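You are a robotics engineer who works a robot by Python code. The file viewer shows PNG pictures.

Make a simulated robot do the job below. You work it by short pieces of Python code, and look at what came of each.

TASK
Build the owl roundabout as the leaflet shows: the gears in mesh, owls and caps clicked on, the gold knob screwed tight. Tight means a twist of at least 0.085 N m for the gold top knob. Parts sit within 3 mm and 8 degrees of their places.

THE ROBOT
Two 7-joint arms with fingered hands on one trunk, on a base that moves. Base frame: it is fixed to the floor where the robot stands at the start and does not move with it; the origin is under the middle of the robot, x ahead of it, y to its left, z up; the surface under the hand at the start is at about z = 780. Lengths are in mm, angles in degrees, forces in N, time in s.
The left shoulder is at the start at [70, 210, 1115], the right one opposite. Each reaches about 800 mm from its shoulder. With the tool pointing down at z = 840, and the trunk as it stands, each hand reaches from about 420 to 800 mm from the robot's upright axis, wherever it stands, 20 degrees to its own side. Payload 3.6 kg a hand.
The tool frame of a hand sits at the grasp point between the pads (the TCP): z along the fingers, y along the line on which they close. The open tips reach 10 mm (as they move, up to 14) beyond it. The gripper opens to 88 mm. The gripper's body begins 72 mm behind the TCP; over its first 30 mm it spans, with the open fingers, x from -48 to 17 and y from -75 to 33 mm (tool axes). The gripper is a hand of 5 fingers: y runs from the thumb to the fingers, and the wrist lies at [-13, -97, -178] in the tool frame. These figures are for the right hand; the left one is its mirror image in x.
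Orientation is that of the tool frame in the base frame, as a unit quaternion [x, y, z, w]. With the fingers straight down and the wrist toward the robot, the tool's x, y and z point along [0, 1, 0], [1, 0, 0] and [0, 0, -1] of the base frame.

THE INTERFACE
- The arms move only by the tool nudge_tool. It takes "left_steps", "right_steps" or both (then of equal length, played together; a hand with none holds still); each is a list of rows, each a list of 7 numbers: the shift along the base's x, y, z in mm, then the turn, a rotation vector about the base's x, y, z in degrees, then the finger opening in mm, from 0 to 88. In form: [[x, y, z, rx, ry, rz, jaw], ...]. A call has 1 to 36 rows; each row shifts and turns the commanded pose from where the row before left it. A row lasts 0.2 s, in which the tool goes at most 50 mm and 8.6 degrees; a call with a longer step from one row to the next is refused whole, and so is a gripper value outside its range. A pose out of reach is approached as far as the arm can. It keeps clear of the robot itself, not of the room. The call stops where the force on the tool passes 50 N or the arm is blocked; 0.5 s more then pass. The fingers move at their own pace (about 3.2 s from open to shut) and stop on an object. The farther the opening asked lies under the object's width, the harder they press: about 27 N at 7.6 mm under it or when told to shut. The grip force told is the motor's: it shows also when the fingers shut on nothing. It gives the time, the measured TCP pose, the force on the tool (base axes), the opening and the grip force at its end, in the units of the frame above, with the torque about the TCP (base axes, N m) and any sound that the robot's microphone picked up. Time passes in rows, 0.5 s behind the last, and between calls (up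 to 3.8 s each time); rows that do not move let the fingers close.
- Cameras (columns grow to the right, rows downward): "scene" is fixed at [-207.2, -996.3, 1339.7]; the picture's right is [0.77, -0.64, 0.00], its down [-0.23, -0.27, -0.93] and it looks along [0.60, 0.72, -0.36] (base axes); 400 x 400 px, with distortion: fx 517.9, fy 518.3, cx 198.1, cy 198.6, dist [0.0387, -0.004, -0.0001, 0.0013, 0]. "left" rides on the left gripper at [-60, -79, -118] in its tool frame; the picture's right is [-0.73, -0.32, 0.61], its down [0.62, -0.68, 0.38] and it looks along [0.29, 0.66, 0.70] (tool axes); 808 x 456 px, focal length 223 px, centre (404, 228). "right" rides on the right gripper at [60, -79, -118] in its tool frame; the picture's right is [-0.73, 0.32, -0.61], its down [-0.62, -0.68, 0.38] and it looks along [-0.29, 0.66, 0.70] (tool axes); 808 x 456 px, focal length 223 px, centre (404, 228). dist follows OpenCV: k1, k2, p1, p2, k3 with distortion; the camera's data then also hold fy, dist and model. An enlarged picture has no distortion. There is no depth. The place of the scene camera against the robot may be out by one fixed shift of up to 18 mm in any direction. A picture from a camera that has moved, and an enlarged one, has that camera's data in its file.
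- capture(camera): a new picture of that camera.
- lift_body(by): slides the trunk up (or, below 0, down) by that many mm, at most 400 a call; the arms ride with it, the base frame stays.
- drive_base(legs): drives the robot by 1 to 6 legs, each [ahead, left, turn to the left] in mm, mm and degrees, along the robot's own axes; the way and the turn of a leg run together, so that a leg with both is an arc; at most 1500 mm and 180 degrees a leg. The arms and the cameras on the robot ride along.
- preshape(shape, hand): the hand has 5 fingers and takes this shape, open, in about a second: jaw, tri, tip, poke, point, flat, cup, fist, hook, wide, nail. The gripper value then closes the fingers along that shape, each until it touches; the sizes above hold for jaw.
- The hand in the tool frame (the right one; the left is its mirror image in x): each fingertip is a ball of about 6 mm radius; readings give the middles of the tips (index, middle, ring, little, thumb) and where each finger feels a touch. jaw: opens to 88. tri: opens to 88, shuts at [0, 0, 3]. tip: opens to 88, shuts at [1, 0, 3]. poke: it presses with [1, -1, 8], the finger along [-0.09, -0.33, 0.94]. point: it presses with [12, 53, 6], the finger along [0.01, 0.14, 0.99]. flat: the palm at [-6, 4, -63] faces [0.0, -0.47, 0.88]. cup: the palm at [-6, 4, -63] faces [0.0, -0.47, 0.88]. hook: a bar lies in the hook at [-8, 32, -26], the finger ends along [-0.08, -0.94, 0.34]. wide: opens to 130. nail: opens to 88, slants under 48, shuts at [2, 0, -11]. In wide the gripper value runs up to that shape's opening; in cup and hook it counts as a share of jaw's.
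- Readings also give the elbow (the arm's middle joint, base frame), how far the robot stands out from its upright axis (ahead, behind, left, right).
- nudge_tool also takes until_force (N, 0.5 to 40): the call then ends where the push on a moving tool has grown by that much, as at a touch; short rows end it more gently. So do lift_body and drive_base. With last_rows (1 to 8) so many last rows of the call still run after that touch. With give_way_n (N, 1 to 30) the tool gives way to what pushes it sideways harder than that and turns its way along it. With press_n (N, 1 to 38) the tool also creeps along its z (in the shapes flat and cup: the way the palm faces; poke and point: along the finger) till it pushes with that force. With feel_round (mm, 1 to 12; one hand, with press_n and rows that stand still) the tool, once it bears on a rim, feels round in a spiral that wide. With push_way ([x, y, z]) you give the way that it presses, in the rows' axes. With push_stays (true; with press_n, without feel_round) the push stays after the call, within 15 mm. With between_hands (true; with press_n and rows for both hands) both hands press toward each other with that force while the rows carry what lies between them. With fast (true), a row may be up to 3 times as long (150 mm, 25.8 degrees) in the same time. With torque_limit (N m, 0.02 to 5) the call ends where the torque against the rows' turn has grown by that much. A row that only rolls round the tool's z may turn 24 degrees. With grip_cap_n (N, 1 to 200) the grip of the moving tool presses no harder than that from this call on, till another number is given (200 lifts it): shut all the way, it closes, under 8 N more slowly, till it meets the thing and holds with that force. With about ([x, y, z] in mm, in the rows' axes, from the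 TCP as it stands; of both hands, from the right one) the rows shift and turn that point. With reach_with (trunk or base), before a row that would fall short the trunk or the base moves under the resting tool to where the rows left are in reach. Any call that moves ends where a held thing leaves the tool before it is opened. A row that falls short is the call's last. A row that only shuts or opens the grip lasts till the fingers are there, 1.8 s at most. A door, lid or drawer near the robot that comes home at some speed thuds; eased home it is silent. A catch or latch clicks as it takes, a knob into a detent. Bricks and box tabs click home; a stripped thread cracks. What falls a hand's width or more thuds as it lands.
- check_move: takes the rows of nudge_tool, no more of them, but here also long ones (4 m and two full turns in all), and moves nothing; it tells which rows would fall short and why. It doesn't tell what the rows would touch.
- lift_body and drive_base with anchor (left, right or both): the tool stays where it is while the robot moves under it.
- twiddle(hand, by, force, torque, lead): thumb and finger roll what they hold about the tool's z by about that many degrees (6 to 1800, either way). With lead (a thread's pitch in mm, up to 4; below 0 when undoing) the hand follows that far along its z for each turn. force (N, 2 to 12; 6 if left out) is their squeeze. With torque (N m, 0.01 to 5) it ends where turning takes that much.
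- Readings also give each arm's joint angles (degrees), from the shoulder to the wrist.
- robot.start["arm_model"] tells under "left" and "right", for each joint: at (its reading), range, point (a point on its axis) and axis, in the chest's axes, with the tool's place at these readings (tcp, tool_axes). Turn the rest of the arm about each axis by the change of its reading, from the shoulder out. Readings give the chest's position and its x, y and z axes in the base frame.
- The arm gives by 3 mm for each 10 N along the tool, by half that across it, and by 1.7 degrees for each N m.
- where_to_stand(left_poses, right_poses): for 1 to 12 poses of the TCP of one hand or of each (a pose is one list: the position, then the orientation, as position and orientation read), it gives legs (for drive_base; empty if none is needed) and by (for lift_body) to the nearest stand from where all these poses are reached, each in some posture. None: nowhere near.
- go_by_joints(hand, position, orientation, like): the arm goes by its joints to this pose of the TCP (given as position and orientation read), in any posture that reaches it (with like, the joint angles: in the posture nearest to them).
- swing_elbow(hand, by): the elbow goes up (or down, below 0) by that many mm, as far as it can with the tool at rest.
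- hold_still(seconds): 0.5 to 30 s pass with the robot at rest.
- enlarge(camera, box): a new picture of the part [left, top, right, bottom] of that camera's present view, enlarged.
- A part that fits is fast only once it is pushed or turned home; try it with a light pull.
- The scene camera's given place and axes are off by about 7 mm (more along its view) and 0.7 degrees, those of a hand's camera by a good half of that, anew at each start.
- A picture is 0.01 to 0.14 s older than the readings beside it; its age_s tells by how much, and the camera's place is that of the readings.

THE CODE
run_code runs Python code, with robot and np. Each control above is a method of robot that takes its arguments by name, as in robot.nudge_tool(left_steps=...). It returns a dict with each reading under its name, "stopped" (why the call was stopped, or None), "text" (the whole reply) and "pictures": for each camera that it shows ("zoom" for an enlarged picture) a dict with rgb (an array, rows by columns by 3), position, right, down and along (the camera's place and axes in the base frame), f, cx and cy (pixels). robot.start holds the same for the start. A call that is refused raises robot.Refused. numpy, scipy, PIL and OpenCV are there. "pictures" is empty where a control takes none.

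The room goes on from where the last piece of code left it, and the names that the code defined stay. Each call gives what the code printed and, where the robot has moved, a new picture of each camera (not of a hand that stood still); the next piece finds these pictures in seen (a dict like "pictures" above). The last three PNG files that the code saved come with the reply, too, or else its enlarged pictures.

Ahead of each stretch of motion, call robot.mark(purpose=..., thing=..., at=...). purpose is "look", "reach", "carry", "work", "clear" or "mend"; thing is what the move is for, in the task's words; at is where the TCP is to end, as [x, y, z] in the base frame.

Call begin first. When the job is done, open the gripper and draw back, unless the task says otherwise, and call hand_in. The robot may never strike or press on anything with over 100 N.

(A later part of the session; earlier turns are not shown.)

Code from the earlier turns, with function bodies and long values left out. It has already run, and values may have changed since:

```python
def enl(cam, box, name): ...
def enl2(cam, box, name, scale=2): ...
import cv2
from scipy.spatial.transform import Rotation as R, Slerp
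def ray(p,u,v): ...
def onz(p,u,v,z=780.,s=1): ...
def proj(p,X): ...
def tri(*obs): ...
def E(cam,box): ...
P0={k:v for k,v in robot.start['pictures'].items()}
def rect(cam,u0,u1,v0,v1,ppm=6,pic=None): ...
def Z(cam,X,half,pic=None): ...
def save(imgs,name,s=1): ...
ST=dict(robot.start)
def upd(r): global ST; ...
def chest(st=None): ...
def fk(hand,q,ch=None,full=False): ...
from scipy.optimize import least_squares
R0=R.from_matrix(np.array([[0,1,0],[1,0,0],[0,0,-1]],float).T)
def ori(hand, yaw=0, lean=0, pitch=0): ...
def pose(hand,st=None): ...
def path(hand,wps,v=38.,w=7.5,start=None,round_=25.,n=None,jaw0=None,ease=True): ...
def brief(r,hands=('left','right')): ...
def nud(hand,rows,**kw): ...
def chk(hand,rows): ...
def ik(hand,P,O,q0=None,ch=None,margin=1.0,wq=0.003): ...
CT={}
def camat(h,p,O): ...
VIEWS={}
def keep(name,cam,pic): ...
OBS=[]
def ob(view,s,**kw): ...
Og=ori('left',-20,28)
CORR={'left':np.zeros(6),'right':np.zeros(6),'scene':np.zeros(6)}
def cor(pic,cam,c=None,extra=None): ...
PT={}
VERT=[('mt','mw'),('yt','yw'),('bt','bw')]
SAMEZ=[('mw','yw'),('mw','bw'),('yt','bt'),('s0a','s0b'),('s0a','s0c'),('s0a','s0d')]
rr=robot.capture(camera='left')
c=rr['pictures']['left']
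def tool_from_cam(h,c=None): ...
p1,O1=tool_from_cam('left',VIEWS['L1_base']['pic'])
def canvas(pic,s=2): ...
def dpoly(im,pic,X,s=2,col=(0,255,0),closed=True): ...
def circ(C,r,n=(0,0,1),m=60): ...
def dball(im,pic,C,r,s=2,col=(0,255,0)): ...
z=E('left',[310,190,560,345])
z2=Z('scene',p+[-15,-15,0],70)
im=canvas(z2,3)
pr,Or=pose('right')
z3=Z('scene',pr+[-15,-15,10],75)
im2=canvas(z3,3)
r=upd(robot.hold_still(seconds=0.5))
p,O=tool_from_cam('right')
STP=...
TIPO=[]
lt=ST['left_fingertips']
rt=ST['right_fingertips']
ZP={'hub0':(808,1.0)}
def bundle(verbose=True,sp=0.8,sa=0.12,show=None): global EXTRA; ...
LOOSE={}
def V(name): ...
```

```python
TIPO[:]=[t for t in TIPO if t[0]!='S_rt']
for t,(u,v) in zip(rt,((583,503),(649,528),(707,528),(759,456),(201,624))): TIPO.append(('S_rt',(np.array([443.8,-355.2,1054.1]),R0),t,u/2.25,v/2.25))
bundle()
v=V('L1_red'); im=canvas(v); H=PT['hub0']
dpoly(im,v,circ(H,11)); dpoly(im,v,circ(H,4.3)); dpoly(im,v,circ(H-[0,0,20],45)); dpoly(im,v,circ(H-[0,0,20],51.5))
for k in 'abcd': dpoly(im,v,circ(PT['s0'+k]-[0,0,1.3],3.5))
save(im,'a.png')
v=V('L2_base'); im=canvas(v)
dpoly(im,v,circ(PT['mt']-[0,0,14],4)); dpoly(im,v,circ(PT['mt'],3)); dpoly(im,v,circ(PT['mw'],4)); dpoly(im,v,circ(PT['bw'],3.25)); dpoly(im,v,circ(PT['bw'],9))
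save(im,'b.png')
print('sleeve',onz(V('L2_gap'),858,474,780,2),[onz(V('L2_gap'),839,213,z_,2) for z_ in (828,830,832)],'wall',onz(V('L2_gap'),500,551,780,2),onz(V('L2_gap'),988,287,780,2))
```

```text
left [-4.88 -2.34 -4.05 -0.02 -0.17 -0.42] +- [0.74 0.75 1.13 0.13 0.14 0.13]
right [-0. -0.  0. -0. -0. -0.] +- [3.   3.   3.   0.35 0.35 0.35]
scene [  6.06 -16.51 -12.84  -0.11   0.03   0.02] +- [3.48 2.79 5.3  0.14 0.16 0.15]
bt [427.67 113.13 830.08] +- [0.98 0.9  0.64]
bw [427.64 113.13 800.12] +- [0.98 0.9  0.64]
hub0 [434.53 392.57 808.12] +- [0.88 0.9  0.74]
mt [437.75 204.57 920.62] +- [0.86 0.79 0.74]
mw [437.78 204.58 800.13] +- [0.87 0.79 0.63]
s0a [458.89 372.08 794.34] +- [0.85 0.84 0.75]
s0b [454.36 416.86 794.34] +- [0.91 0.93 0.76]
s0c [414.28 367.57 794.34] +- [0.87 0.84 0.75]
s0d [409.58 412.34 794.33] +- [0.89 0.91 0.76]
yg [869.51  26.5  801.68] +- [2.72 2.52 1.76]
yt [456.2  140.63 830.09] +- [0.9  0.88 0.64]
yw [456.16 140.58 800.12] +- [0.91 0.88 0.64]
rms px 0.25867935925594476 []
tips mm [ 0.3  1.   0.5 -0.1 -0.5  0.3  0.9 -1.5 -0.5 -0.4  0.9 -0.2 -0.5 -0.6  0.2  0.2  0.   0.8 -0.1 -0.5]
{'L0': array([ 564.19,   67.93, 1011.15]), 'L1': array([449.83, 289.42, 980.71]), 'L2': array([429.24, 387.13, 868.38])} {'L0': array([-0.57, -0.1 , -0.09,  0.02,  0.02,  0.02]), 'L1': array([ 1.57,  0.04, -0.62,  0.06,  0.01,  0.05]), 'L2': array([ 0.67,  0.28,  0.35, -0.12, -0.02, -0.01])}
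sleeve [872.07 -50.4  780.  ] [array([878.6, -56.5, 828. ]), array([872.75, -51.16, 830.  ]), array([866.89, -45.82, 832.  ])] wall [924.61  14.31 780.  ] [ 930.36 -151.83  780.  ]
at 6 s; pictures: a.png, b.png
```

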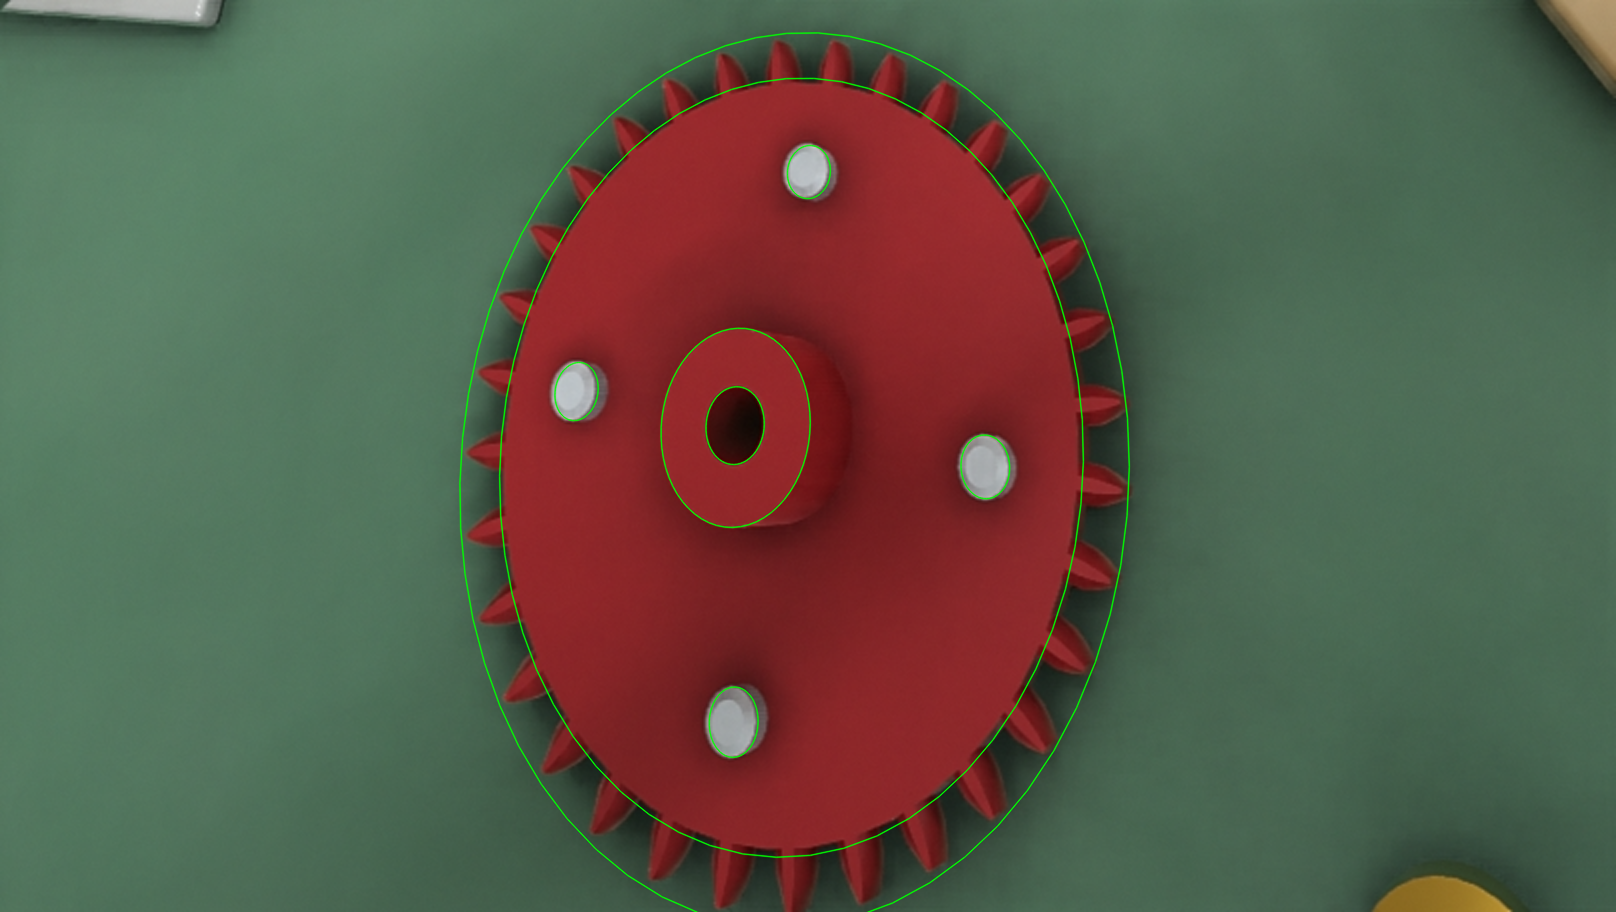

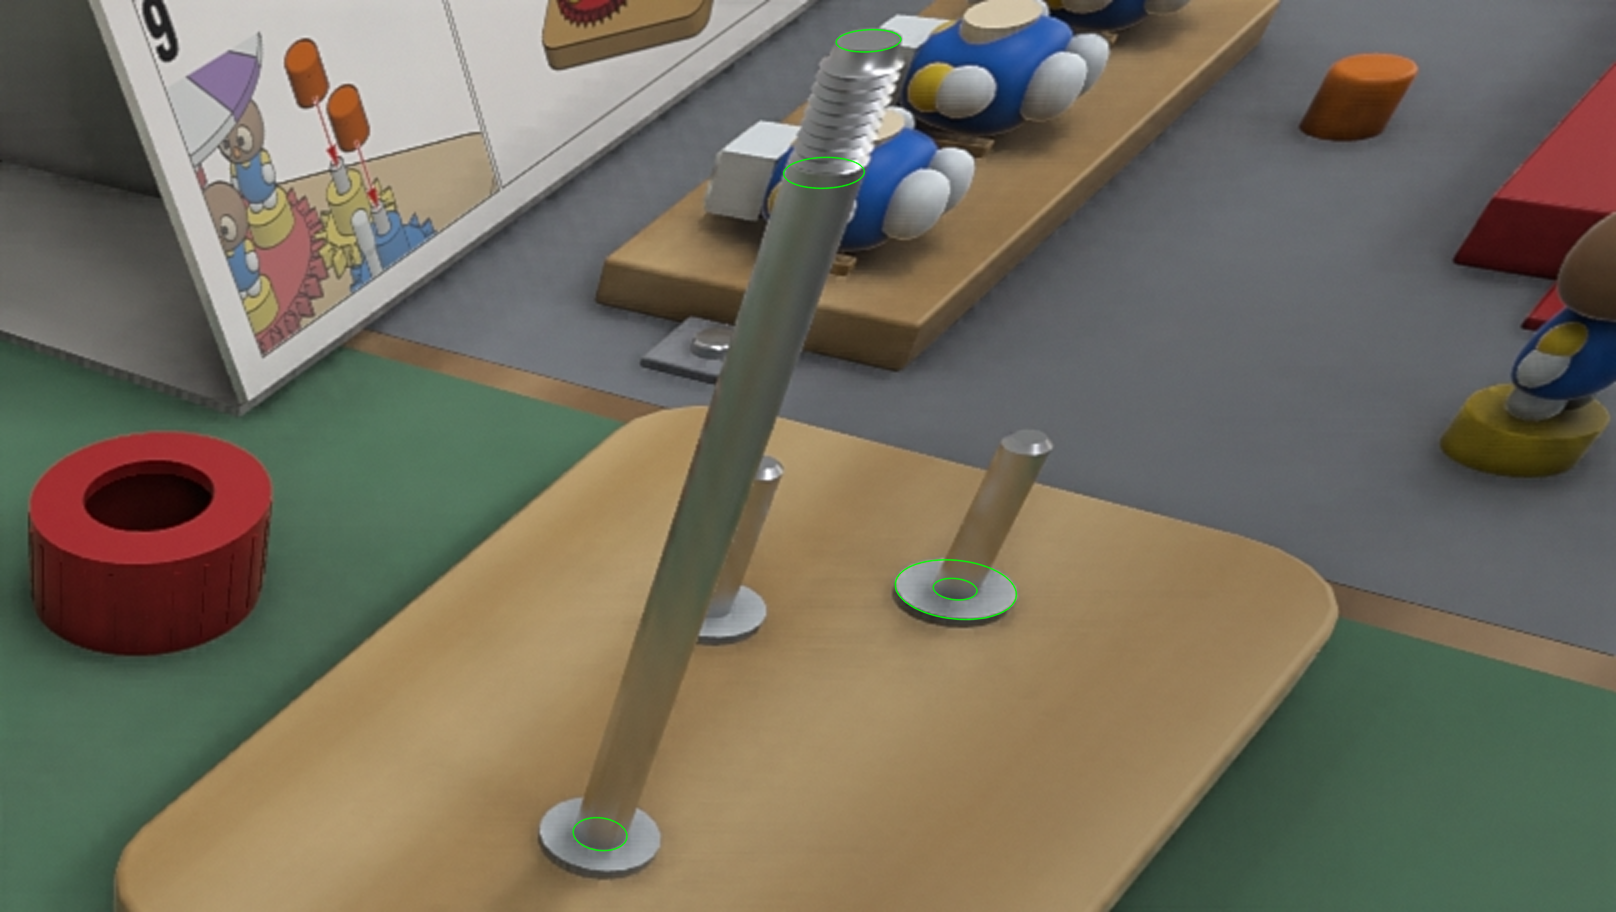

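```python
CUR={'left':(np.array([429.24,387.13,868.38]),Og),'right':(np.array([443.8,-355.2,1054.1]),R0)}
def go(hand,wps,v=38.,w=7.5,round_=25.,n=None,ease=True,check=True,**kw):
    rows=path(hand,wps,v=v,w=w,start=CUR[hand],round_=round_,n=n,ease=ease)
    if check:
        t=robot.check_move(**{hand+'_steps':rows})['text']
        if not t.startswith('every row'): raise RuntimeError(t)
    r=nud(hand,rows,**kw)
    O=CUR[hand][1]
    for w_ in wps:
        if w_[1] is not None: O=w_[1]
    if r['stopped'] or any(k in kw for k in('press_n','give_way_n')): CUR[hand]=((pose(hand)[0]+tool_from_cam(hand)[0])/2,O if not r['stopped'] else pose(hand)[1])
    else: CUR[hand]=(np.array(wps[-1][0],float),O)
    pc,Oc=tool_from_cam(hand); print('    CUR',CUR[hand][0],'cam-derived',pc,'rot err',(Oc*CUR[hand][1].inv()).as_rotvec(degrees=True))
    return r
Pg=np.array([434.3,392.3,800.3])-Og.apply([0,0.5,3.5]); print(Pg)
r=go('left',[(Pg+[0,0,30],None,38),(Pg,None,38)],v=18,round_=10)
c=robot.capture(camera='left')['pictures']['left']
v=cor(Z('left',[434,392,795],55,c),'left'); im=canvas(v); H=np.array([434.3,392.3,808.1])
dpoly(im,v,circ(H,11)); dpoly(im,v,circ(H,4.3)); dpoly(im,v,circ(H-[0,0,20],44.25))
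for k in 'abcd': dpoly(im,v,circ(PT['s0'+k]-[0,0,1.3],3.5))
p,O=tool_from_cam('left',c)
for i in(0,1,4): dball(im,v,p+O.apply(ST['left_fingertips'][i]),6,col=(255,255,0))
save(im,'a.png')
s=cor(Z('scene',[413,359,800],60),'scene'); im=canvas(s,2); dpoly(im,s,circ(H,11))
for i in(0,1,4): dball(im,s,p+O.apply(ST['left_fingertips'][i]),6,col=(255,255,0))
save(im,'b.png')
```

```text
[434.39 394.02 803.39]
stopped: None | t 7.7
  left [436.0, 395.6, 804.1] [0.794, 0.558, -0.197, 0.138] F [-0.3, 0.1, -0.1] T [0.02, 0.0, -0.01] gap 38.0 grip 0.0
    tips [[-7.9, 25.5, 2.5], [6.7, 25.0, 3.4], [21.0, -6.2, -46.1], [31.4, -7.4, -51.9], [0.3, -25.9, 2.1]] q [77.6, 85.8, -106.3, 91.1, 141.5, -39.5, -40.4] elbow [118.5, 514.2, 1098.2]
   * left joints allow a turn about the tool's z of : [50.0, -140.0]
    CUR [434.39 394.02 803.39] cam-derived [433.37 395.61 803.08] rot err [0.09 0.09 0.22]
at 8 s; pictures: scene, left, a.png, b.png
```

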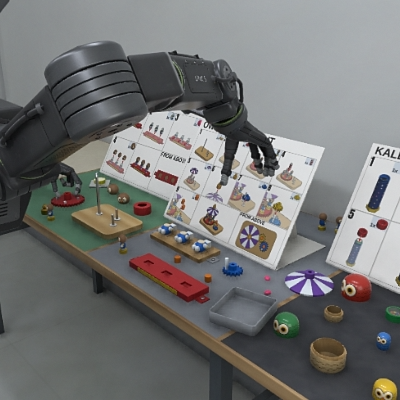

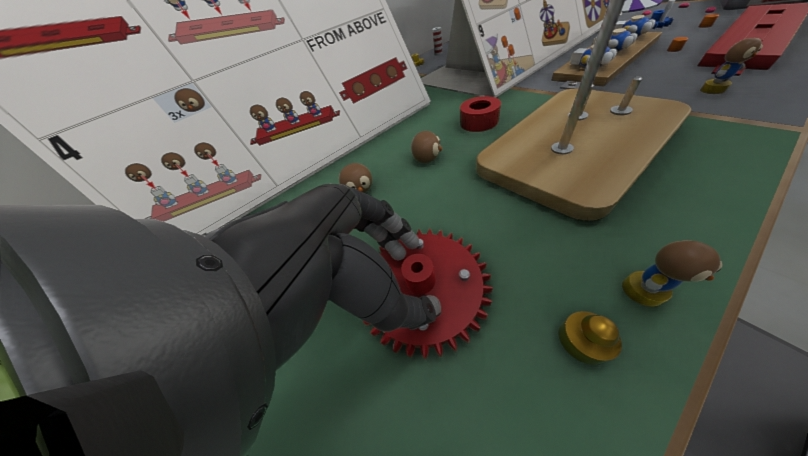

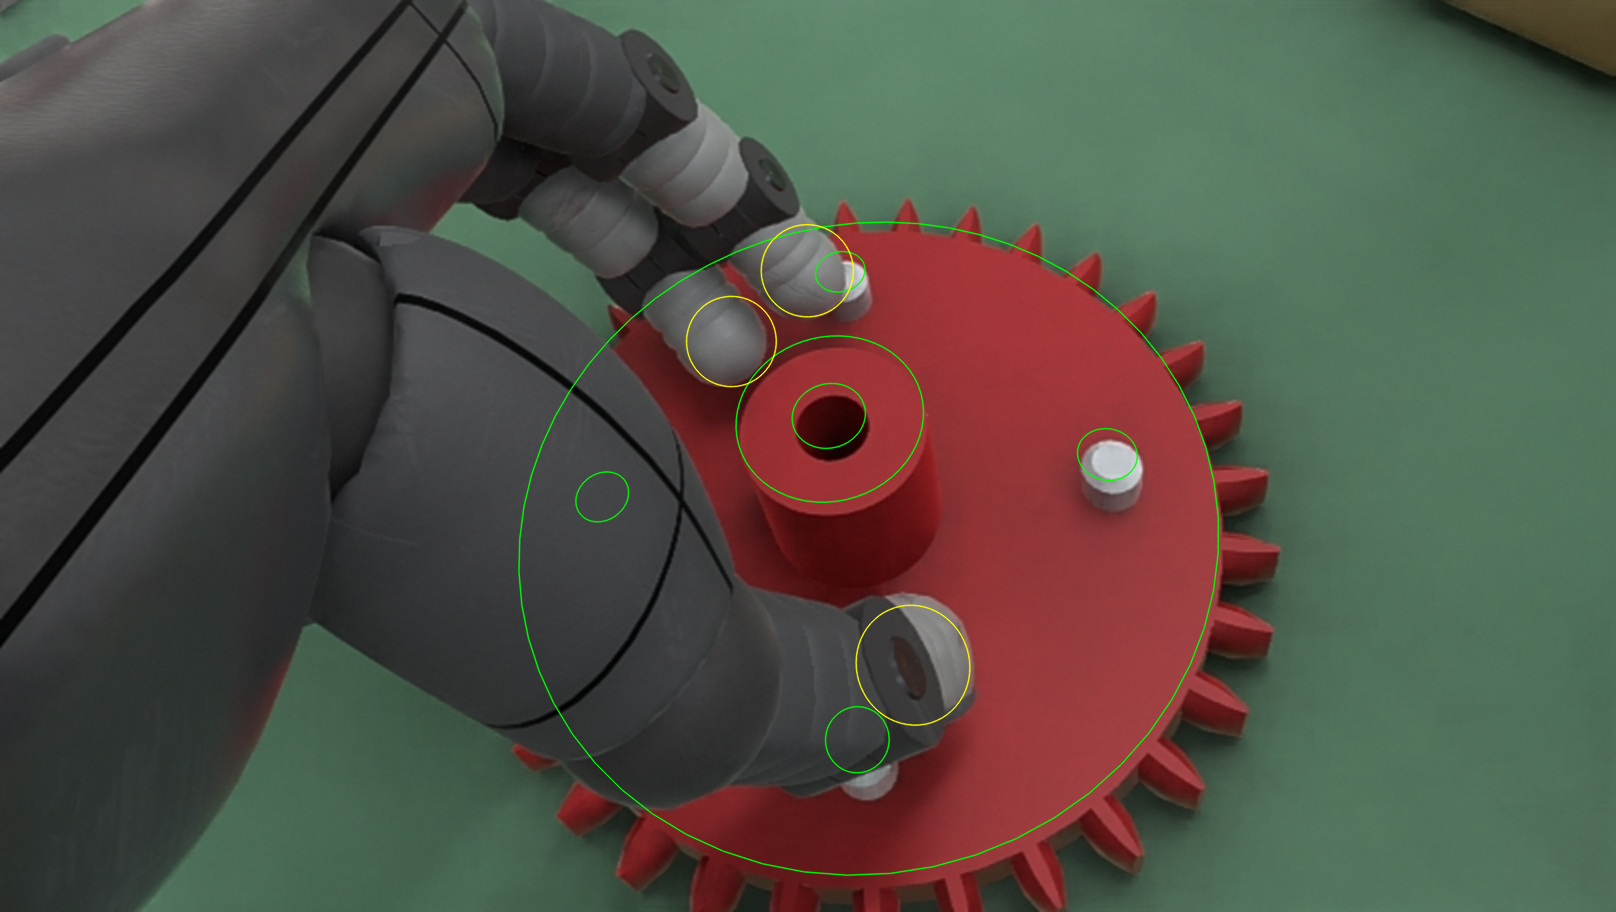

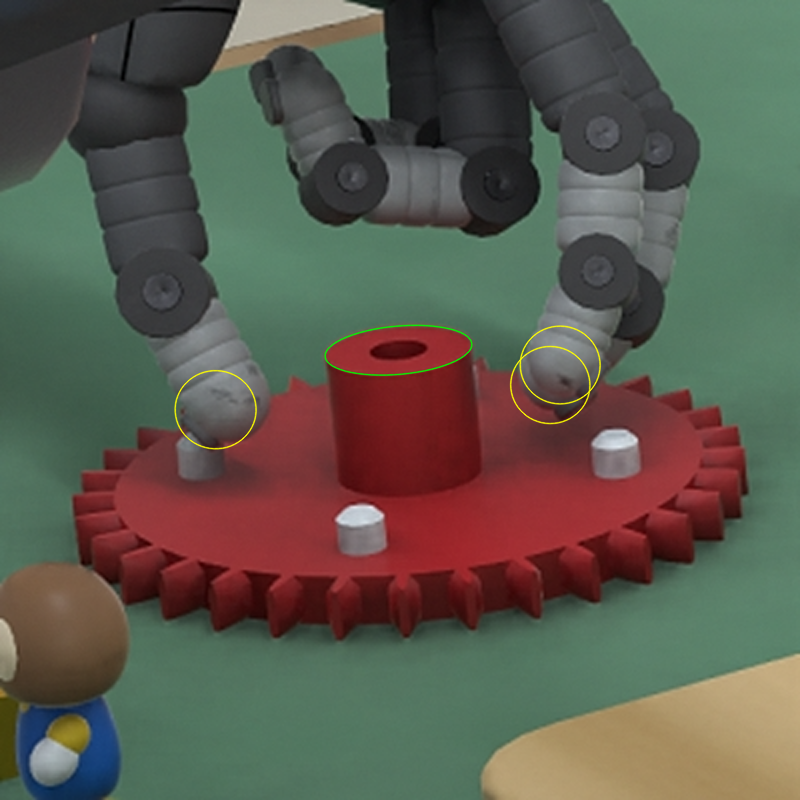

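```python
from scipy.ndimage import map_coordinates
def contours(prims,T,Rm,cam):
    """prims in object frame: ('c',centre,r,which) which: 'all'|'near'|'far'; ('s',centre,radii); ('l',centre_bottom,r,h)"""
    out=[]; cl=Rm.T@(cam-T)
    for pr in prims:
        C=np.array(pr[1],float); d=cl-C; a0=np.arctan2(d[1],d[0])
        if pr[0]=='c':
            r_=pr[2]; m=int(np.clip(r_*5,16,90)); wh=pr[3] if len(pr)>3 else 'all'
            t={'all':np.linspace(0,2*np.pi,m),'near':a0+np.linspace(-1.45,1.45,m//2),'far':a0+np.pi+np.linspace(-1.45,1.45,m//2)}[wh]
            X=C+r_*np.stack([np.cos(t),np.sin(t),0*t],1); out.append(X)
        elif pr[0]=='s':
            rad=np.ones(3)*pr[2]; ds=d/rad; L=np.linalg.norm(ds); X=C+circ(ds/L**2,np.sqrt(1-1/L**2),ds,48)*rad; out.append(X)
        elif pr[0]=='l':
            r_,h_=pr[2],pr[3]; da=np.arccos(min(1,r_/np.hypot(d[0],d[1])))
            for sg in(1,-1):
                zz=np.linspace(0.08,0.92,int(np.clip(h_*0.8,5,30)))*h_; out.append(C+np.stack([r_*np.cos(a0+sg*da)+0*zz,r_*np.sin(a0+sg*da)+0*zz,zz],1))
    return [X@Rm.T+T for X in out]
def drawm(im,pic,prims,T,Rm=np.eye(3),s=2,col=(0,255,0)):
    for X in contours(prims,np.array(T,float),Rm,pic['position']): dpoly(im,pic,X,s,col,False)
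def fit(pics,prims,T0,Rm0=np.eye(3),sd=(3,3,3,3,3,3),search=14,masks=None,quiet=False):
    if isinstance(pics,dict): pics=[pics]
    T0=np.array(T0,float); sd=np.maximum(np.array(sd,float),1e-3)
    G=[]
    for i,p in enumerate(pics):
        lab=cv2.GaussianBlur(cv2.cvtColor(p['rgb'],cv2.COLOR_RGB2LAB).astype(np.float32),(0,0),0.8)
        gx=cv2.Sobel(lab,cv2.CV_32F,1,0)/8; gy=cv2.Sobel(lab,cv2.CV_32F,0,1)/8
        if masks is not None and masks[i] is not None: gx*=masks[i][...,None]; gy*=masks[i][...,None]
        G.append((gx,gy))
    def mk(x): return T0+x[:3], R.from_rotvec(x[3:],degrees=True).as_matrix()@Rm0
    def samp(x,p):
        U=[];N=[]
        for X in contours(prims,*mk(x),p['position']):
            u=proj(p,X); t=np.gradient(u,axis=0); t/=np.linalg.norm(t,axis=1,keepdims=True)+1e-9; U.append(u); N.append(np.stack([t[:,1],-t[:,0]],1))
        return np.vstack(U),np.vstack(N)
    def resp(g,U,N):
        co=[U[...,1]-0.5,U[...,0]-0.5]
        return np.sqrt(sum((map_coordinates(g[0][...,c],co,order=1)*N[...,0]+map_coordinates(g[1][...,c],co,order=1)*N[...,1])**2 for c in range(3)))
    x=np.zeros(6); sh=[]
    for p,g in zip(pics,G):
        U,N=samp(x,p); rg_=np.arange(-search,search+1,1.); D=np.stack(np.meshgrid(rg_,rg_),-1).reshape(-1,2)
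        sc=np.sqrt(np.minimum(resp(g,U[None]+D[:,None],N[None]),8)).sum(1); sh.append(D[sc.argmax()])
    for it,k in enumerate((4,3,2.5,2,1.5)):
        data=[]
        for p,g,s_ in zip(pics,G,sh):
            U,N=samp(x,p); U=U+(s_ if it==0 else 0); o=np.arange(-k,k+.01,.2)
            rs=resp(g,U[:,None]+o[None,:,None]*N[:,None],N[:,None]); j=rs.argmax(1); m=rs.max(1)
            wgt=np.clip(m/4,0,1)*((j>0)&(j<len(o)-1))*(m>1.0); data.append((U+o[j][:,None]*N,N,wgt))
        def f(x): return np.concatenate([((samp(x,p)[0]-Ut)*N).sum(1)*w_ for p,(Ut,N,w_) in zip(pics,data)])
        def fr(x):
            e=f(x); return np.r_[np.sign(e)*np.sqrt(0.36*np.log1p(e*e/0.36))/0.8,x/sd]
        s=least_squares(fr,x,x_scale=np.minimum(sd,1)); x=s.x
    e=f(x); w_=np.concatenate([d[2] for d in data]); ok=w_>0
    if not quiet: print('fit: shift',[s_.tolist() for s_ in sh],'d',x,'+-',np.sqrt(np.diag(np.linalg.pinv(s.jac.T@s.jac))),'inl',int((ok&(np.abs(e)<0.7)).sum()),'/',len(e))
    return mk(x)
def Rz(a): return R.from_euler('z',a,degrees=True).as_matrix()
SR=31.7
RED=[('c',[0,0,28],11),('c',[0,0,28],4.3),('c',[0,0,8],44.25),('c',[0,0,8],11,'near'),('l',[0,0,8],11,20)]
for a in(45,135,225,315):
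    cx_,cy_=SR*np.cos(np.radians(a)),SR*np.sin(np.radians(a)); RED+=[('c',[cx_,cy_,13],3.5,'far'),('c',[cx_,cy_,8],3.5,'near')]
def tilt(Rm): return np.degrees(np.arcsin(Rm[:2,2])).round(2)
def yawof(Rm): return round(float(np.degrees(np.arctan2(Rm[1,0],Rm[0,0]))),2)
T,Rm=fit(v,RED,[434.3,392.3,780.1],Rz(5.8),sd=(3,3,3,.2,.2,2)); print(T,tilt(Rm),yawof(Rm))
im=canvas(v); drawm(im,v,RED,T,Rm); save(im,'a.png')
print('true TCP',p+np.array([434.3,392.3,780.1])-T)
```

```text
fit: shift [[2.0, 6.0]] d [-1.06  0.54 -0.72 -0.08 -0.1  -0.06] +- [0.06 0.05 0.11 0.1  0.11 0.14] inl 190 / 289
[433.24 392.84 779.38] [-0.1   0.08] 5.74
true TCP [434.43 395.07 803.8 ]
at 8 s; pictures: a.png
```

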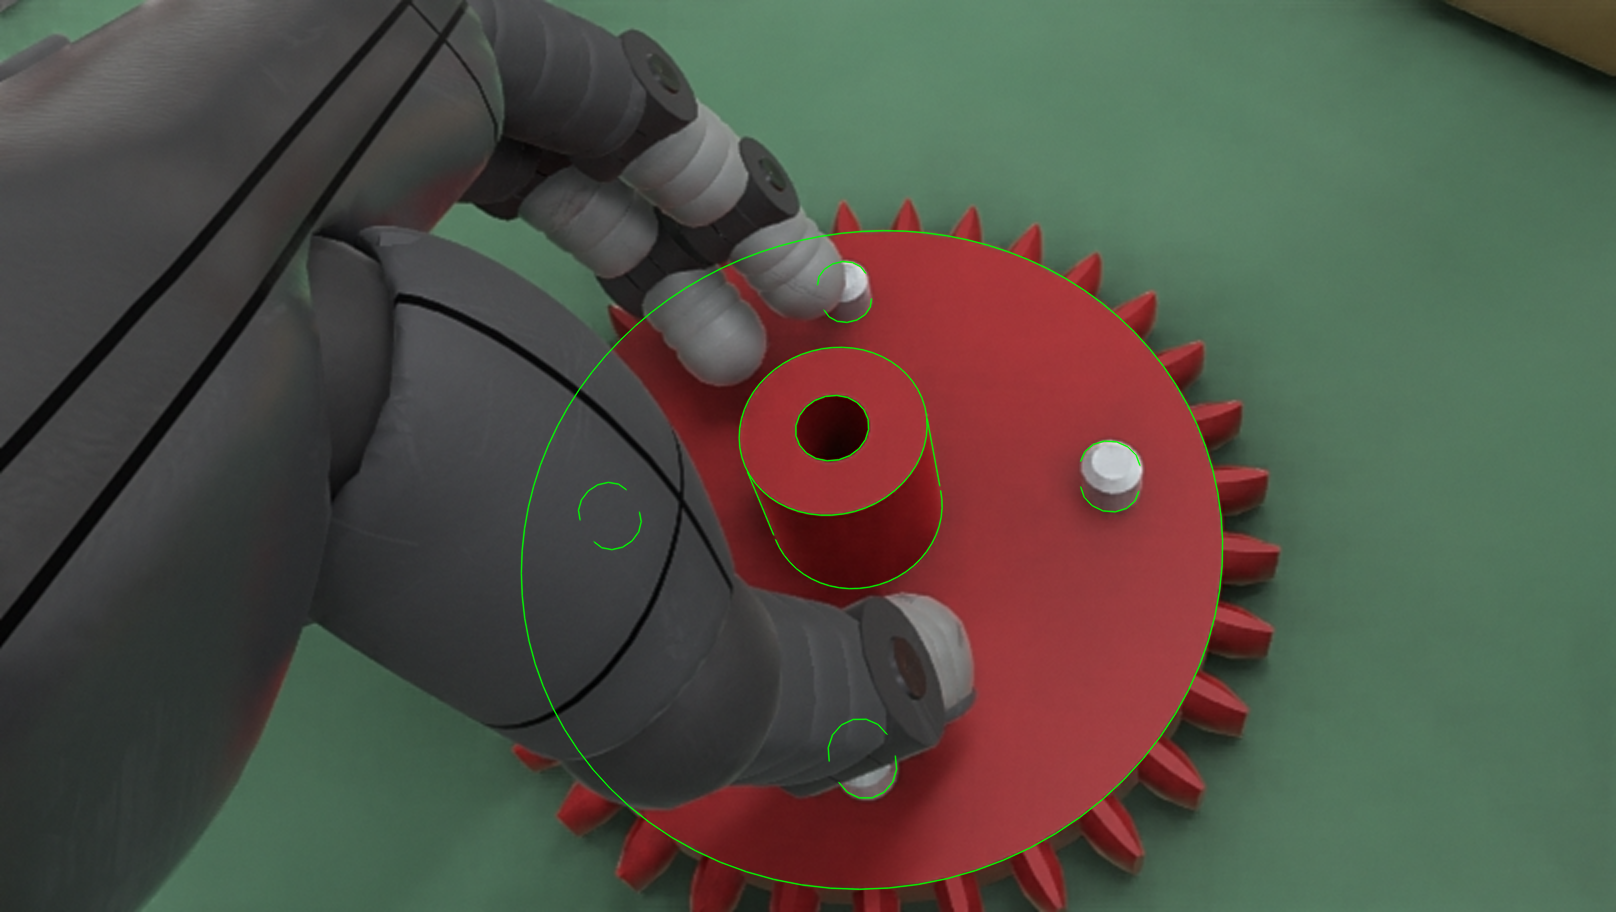

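```python
CUR['left']=(np.array([434.43,395.07,803.8]),Og)
def still(hand,jaw,n=1,**kw): return nud(hand,[[0,0,0,0,0,0,jaw]]*n,**kw)
r=nud('left',[[0,-1,-1,0,0,0,30],[0,0,0,0,0,0,0],[0,0,0,0,0,0,0],[0,0,0,0,0,0,0]],grip_cap_n=14)
CUR['left']=(CUR['left'][0]+[0,-1,-1],Og)
def look(hand,X,half):
    c=robot.capture(camera=hand)['pictures'][hand]
    return cor(Z(hand,X,half,cor(c,hand)),hand)
def slook(X,half): return cor(Z('scene',X,half,cor(P0['scene'],'scene')),'scene')
v=look('left',[434,392,795],55); p,O=tool_from_cam('left')
T,Rm=fit(v,RED,[434.3,392.3,780.1],Rz(5.8)); print(T,tilt(Rm),yawof(Rm),'rel',T-p)
s=slook([434,392,800],60); Ts,Rs=fit(s,RED,[434.3,392.3,780.1],Rz(5.8),sd=(1,1,1,3,3,3),search=6); print(Ts,tilt(Rs),yawof(Rs))
im=canvas(v); drawm(im,v,RED,T,Rm); save(im,'a.png'); im=canvas(s); drawm(im,s,RED,Ts,Rs); save(im,'b.png')
```

```text
stopped: None | t 10.2
  left [434.8, 394.9, 802.5] [0.794, 0.558, -0.198, 0.138] F [-1.1, -0.3, 0.5] T [0.0, -0.03, 0.02] gap 16.9 grip 12.5
    tips [[-7.4, 13.2, 3.0], [8.1, 12.8, 2.4], [20.5, -5.9, -53.0], [30.1, -7.1, -58.0], [-0.3, -14.2, 1.8]] q [77.5, 85.8, -106.3, 91.4, 141.3, -39.1, -40.3] elbow [116.9, 512.9, 1096.1]
   * left_mean force : [0.13, 0.12, 0.16]
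   * left_touch : [[-5.2, 11.4, 2.6], [4.8, 10.6, 4.3], None, None, [0.3, -10.4, 1.7]]
   * right_mean force : [0.05, 0.33, -0.07]
   * left joints allow a turn about the tool's z of : [50.0, -140.0]
fit: shift [[-3.0, 5.0]] d [-0.61  1.31  0.64 -0.25 -0.13 -1.16] +- [0.06 0.05 0.11 0.11 0.14 0.11] inl 180 / 289
[433.69 393.61 780.74] [-0.12  0.25] 4.64 rel [  0.05  -1.56 -22.36]
fit: shift [[-2.0, 0.0]] d [-0.33  0.24  0.07 -0.    0.11 -1.12] +- [0.35 0.76 0.31 0.07 0.07 0.22] inl 211 / 289
[433.97 392.54 780.17] [0.11 0.  ] 4.68
at 10 s; pictures: scene, left, a.png, b.png
```

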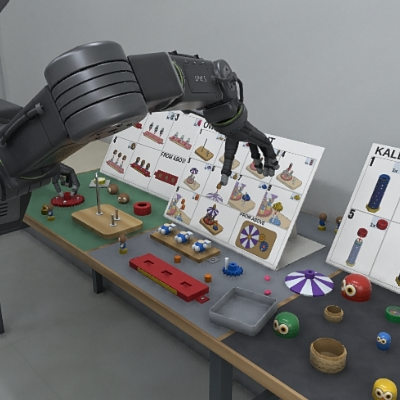

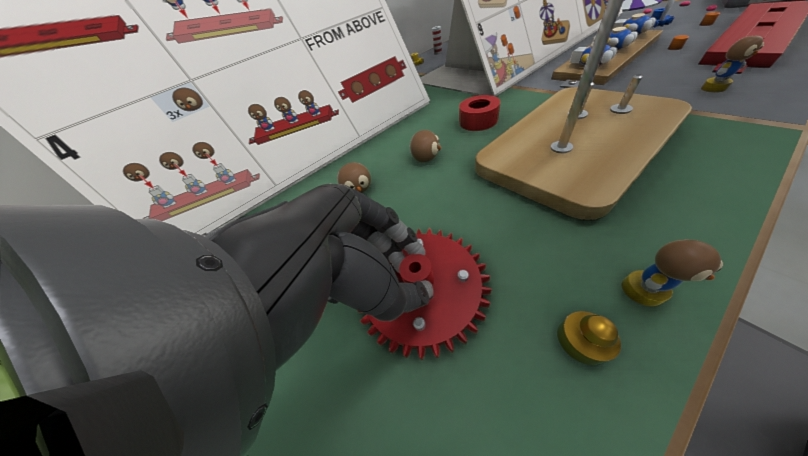

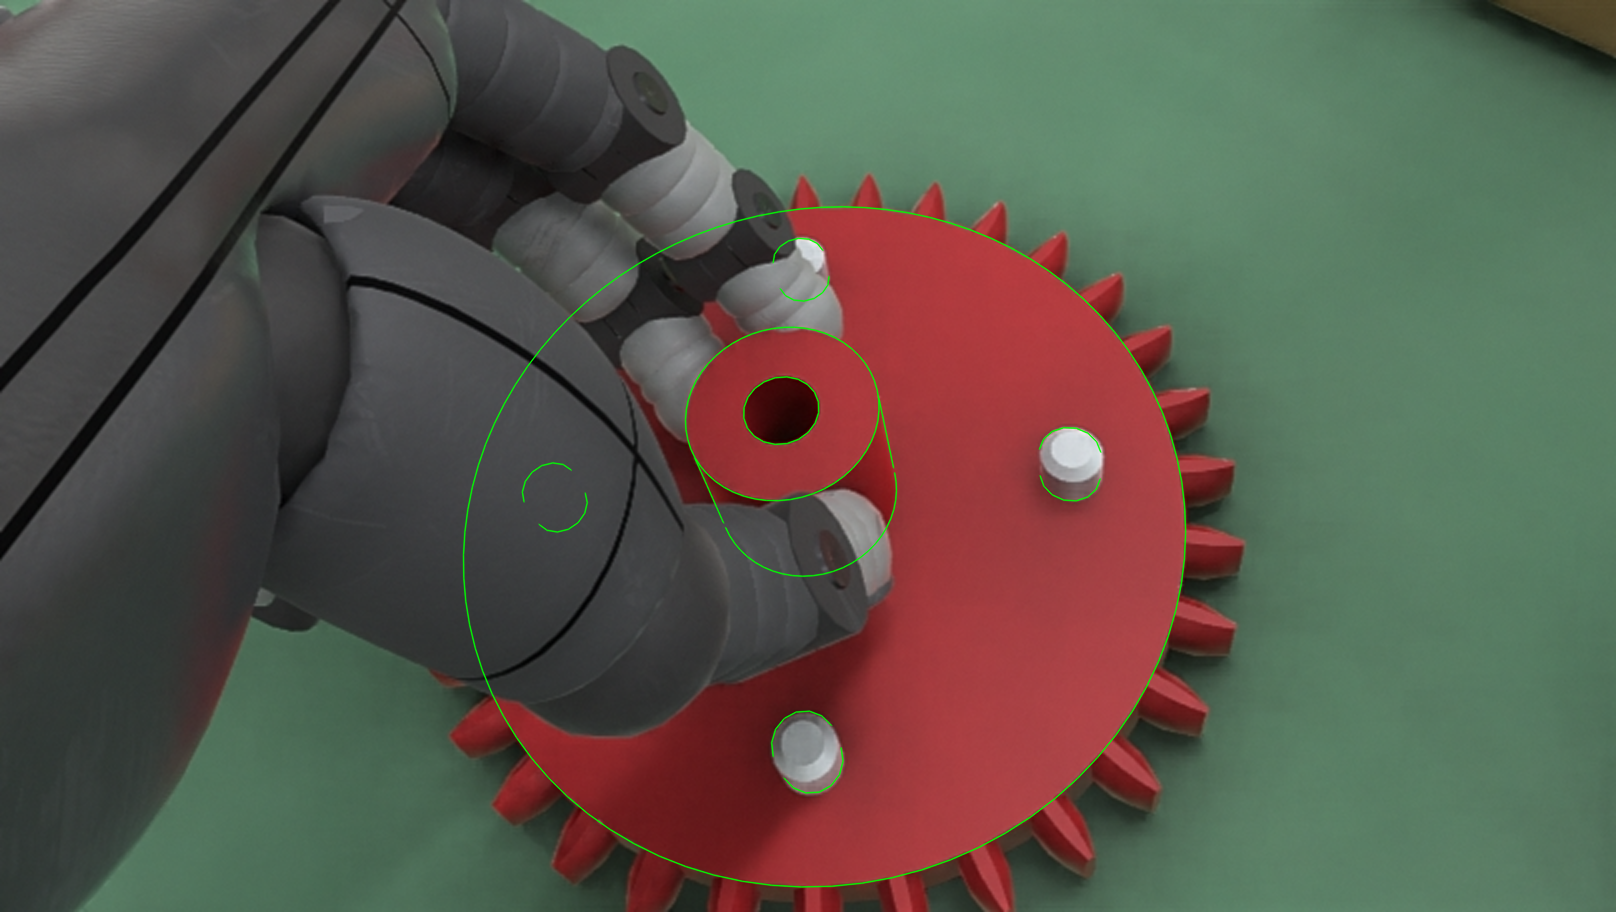

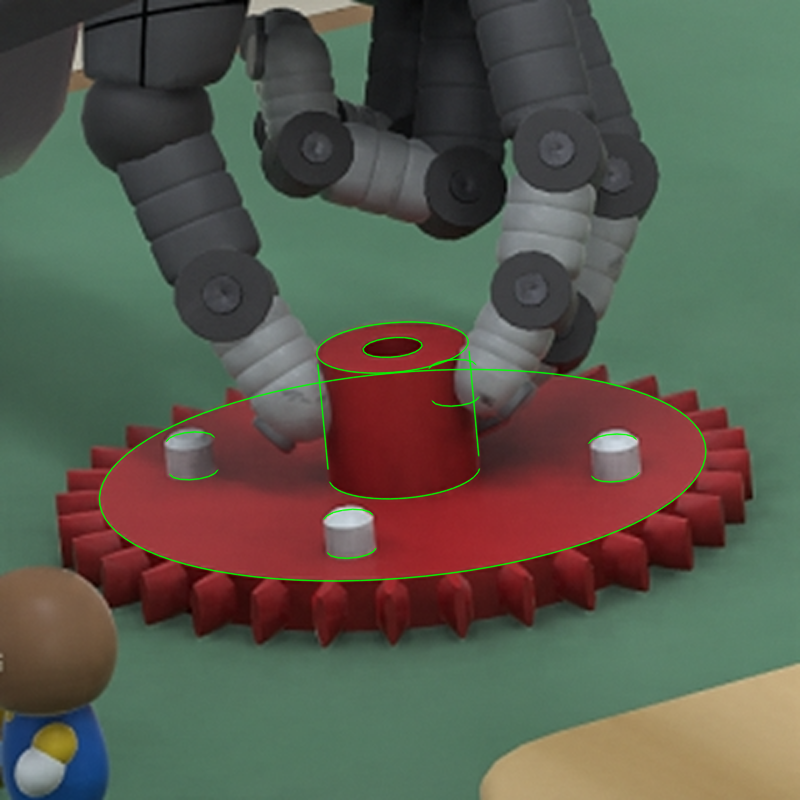

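```python
M0=np.array([437.77,204.58,800.1])
dY=np.r_[PT['yw'][:2]-M0[:2],0]; dB=np.r_[PT['bw'][:2]-M0[:2],0]; print(dY,dB,np.linalg.norm(dY),np.linalg.norm(dY-dB))
def pin(d): return [('c',d,9),('l',d,3,28.5),('c',d+[0,0,30],2)]
MAST=[('c',[0,0,0],9),('l',[0,0,0],4,106),('c',[0,0,120.5],3)]
BASE=MAST+pin(dY)+pin(dB)
rel=np.array([0.05,-1.56,-22.36])
Pm=M0+[0,0,126]-rel
robot.mark(purpose='carry',thing='red gear',at=[float(x) for x in M0-rel])
P1=CUR['left'][0]
r=go('left',[(P1+[0,0,50],None,0),([436,325,962],None,0),(Pm+[0,0,14],None,0),(Pm,None,0)],v=30,round_=22)
v=look('left',M0+[0,0,140],60); p,O=tool_from_cam('left')
T,Rm=fit(v,RED,p+rel,Rz(4.7)); print(T,tilt(Rm),yawof(Rm),'rel',T-p)
s=slook(M0+[0,0,125],60); Ts,Rs=fit(s,RED,T,Rm,sd=(1,1,1,3,3,3),search=8); print(Ts,tilt(Rs),yawof(Rs))
im=canvas(v); drawm(im,v,RED,T,Rm); drawm(im,v,BASE,M0,col=(255,255,0)); save(im,'a.png'); im=canvas(s); drawm(im,s,RED,Ts,Rs); drawm(im,s,BASE,M0,col=(255,255,0)); save(im,'b.png')
```

```text
[ 18.39 -64.     0.  ] [-10.13 -91.45   0.  ] 66.59300937651841 39.583961250453164
stopped: None | t 13.3
  left [437.7, 205.7, 949.2] [0.796, 0.556, -0.197, 0.137] F [0.0, -0.2, -1.2] T [0.04, -0.02, 0.01] gap 16.5 grip 14.5
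    tips [[-7.4, 13.2, 3.0], [7.2, 13.3, 3.5], [21.1, -4.1, -55.3], [30.8, -5.5, -58.8], [-1.1, -12.6, 1.5]] q [96.6, 80.6, -99.8, 124.6, 97.6, -42.2, 29.1] elbow [148.6, 508.7, 1121.6]
   * left_touch : [[-4.7, 11.7, 2.6], [5.4, 9.9, 4.0], None, None, [-0.7, -9.7, 2.0]]
   * left joints allow a turn about the tool's z of : [90.0, -130.0]
    CUR [437.72 206.14 948.46] cam-derived [436.92 205.84 948.23] rot err [ 0.28  0.05 -0.28]
fit: shift [[-2.0, -1.0]] d [-1.17 -2.18  0.54 -5.53  3.8   0.11] +- [0.07 0.06 0.12 0.13 0.16 0.12] inl 179 / 289
[435.8  202.1  926.41] [3.79 5.53] 4.62 rel [ -1.12  -3.74 -21.82]
fit: shift [[2.0, -3.0]] d [0.75 0.33 0.5  0.14 0.37 0.2 ] +- [0.4  0.76 0.26 0.07 0.08 0.33] inl 191 / 289
[436.55 202.43 926.91] [4.14 5.41] 4.83
at 13 s; pictures: scene, left, a.png, b.png
```

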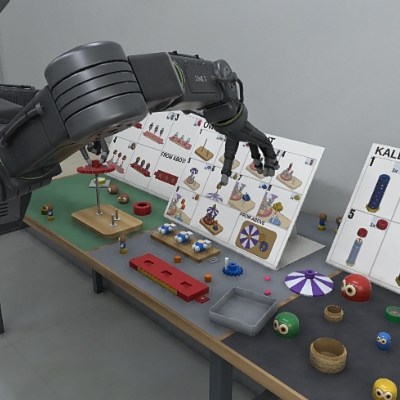

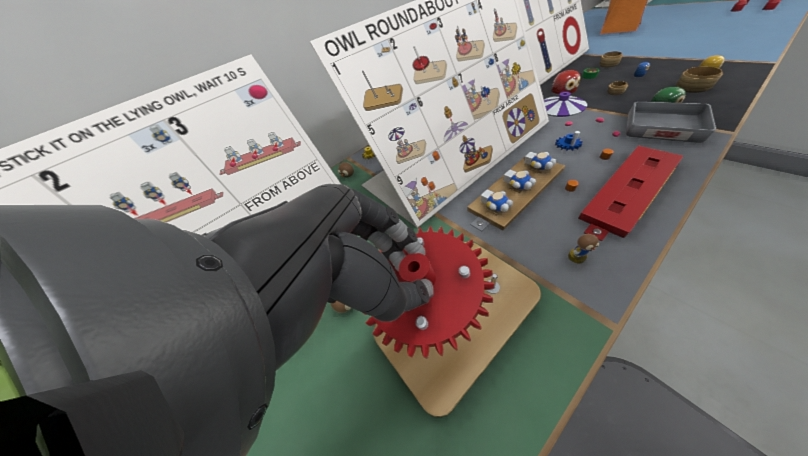

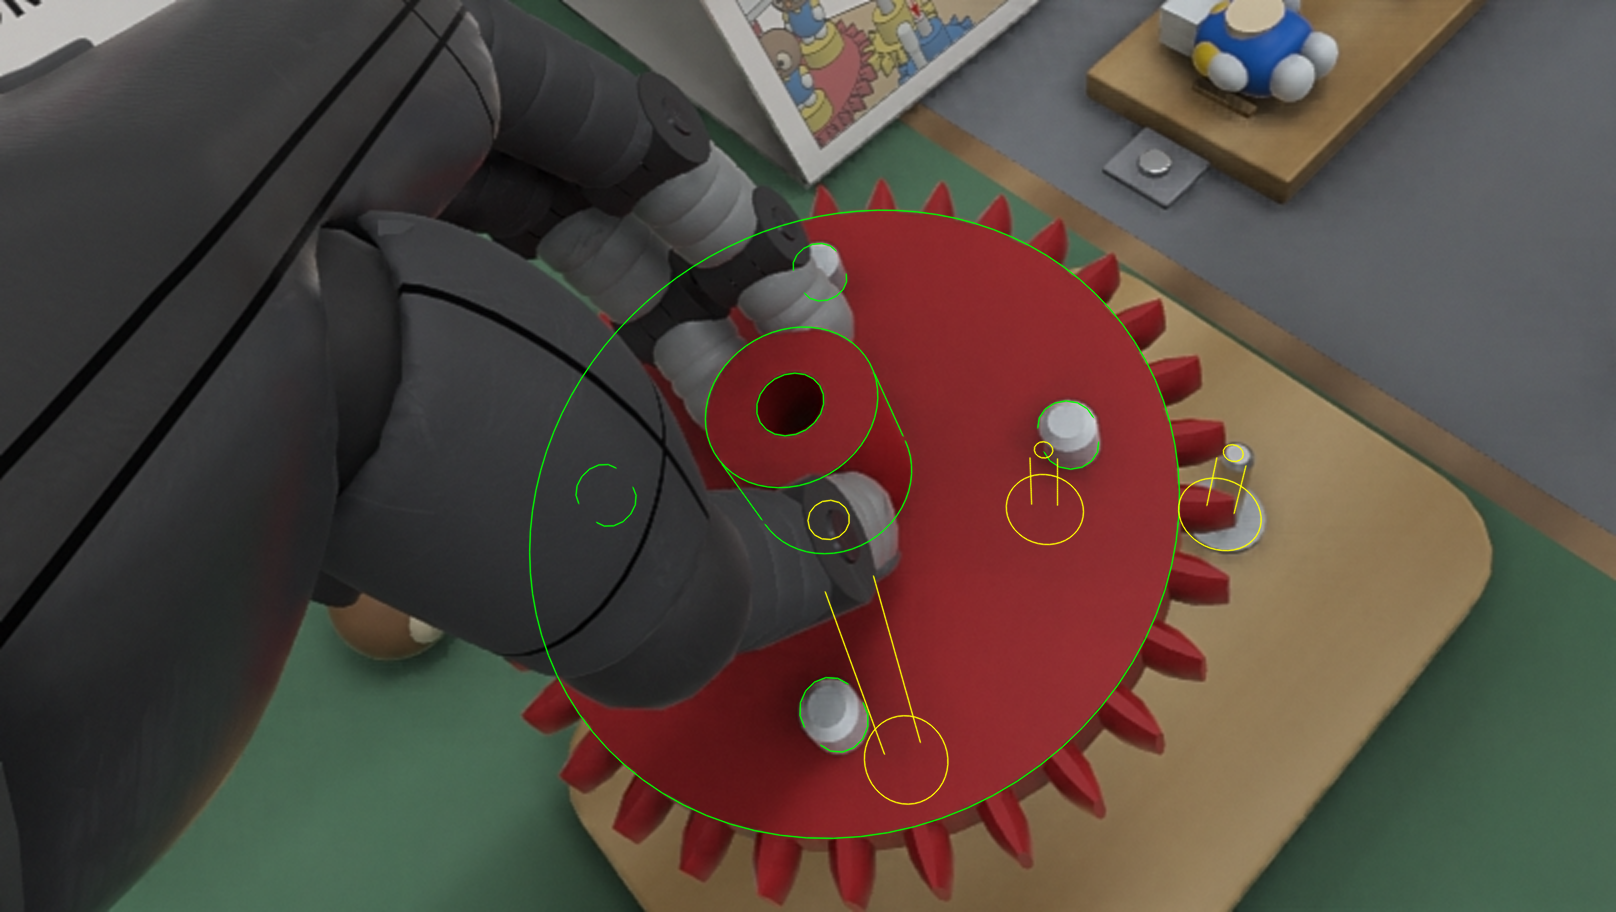

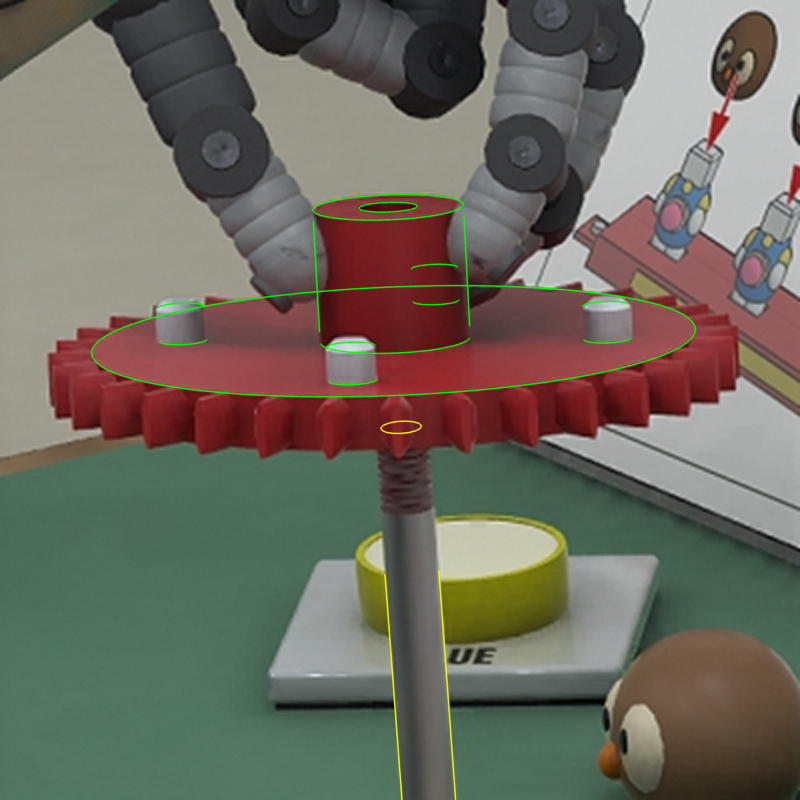

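```python
vb=look('left',M0+dB+[0,0,10],40)
Tb,_=fit(vb,pin(dB),M0,sd=(2,2,.5,0,0,0),search=8); print('base seen at',Tb,'-> gear true',T+M0-Tb)
sm=slook(M0+[0,-30,55],75); Tm,_=fit(sm,BASE,M0,sd=(1,1,.1,0,0,0),search=4); print(Tm)
im=canvas(vb); drawm(im,vb,pin(dB),Tb); save(im,'a.png')
def level(Rm):
    n=Rm[:,2]; ax=np.cross(n,[0,0,1.]); s_=np.linalg.norm(ax)
    return R.from_rotvec(ax/max(s_,1e-9)*np.arcsin(s_))
print(level(Rm).as_rotvec(degrees=True))
```

```text
fit: shift [[7.0, 1.0]] d [-0.64 -0.54  0.11 -0.    0.   -0.  ] +- [0.09 0.2  0.43 0.   0.   0.  ] inl 32 / 105
base seen at [437.13 204.04 800.21] -> gear true [436.44 202.64 926.3 ]
fit: shift [[0.0, 0.0]] d [-0.   -0.1   0.01  0.   -0.    0.  ] +- [0.12 0.22 0.1  0.   0.   0.  ] inl 205 / 331
[437.77 204.48 800.11]
[ 5.53 -3.8   0.  ]
at 13 s; pictures: a.png
```

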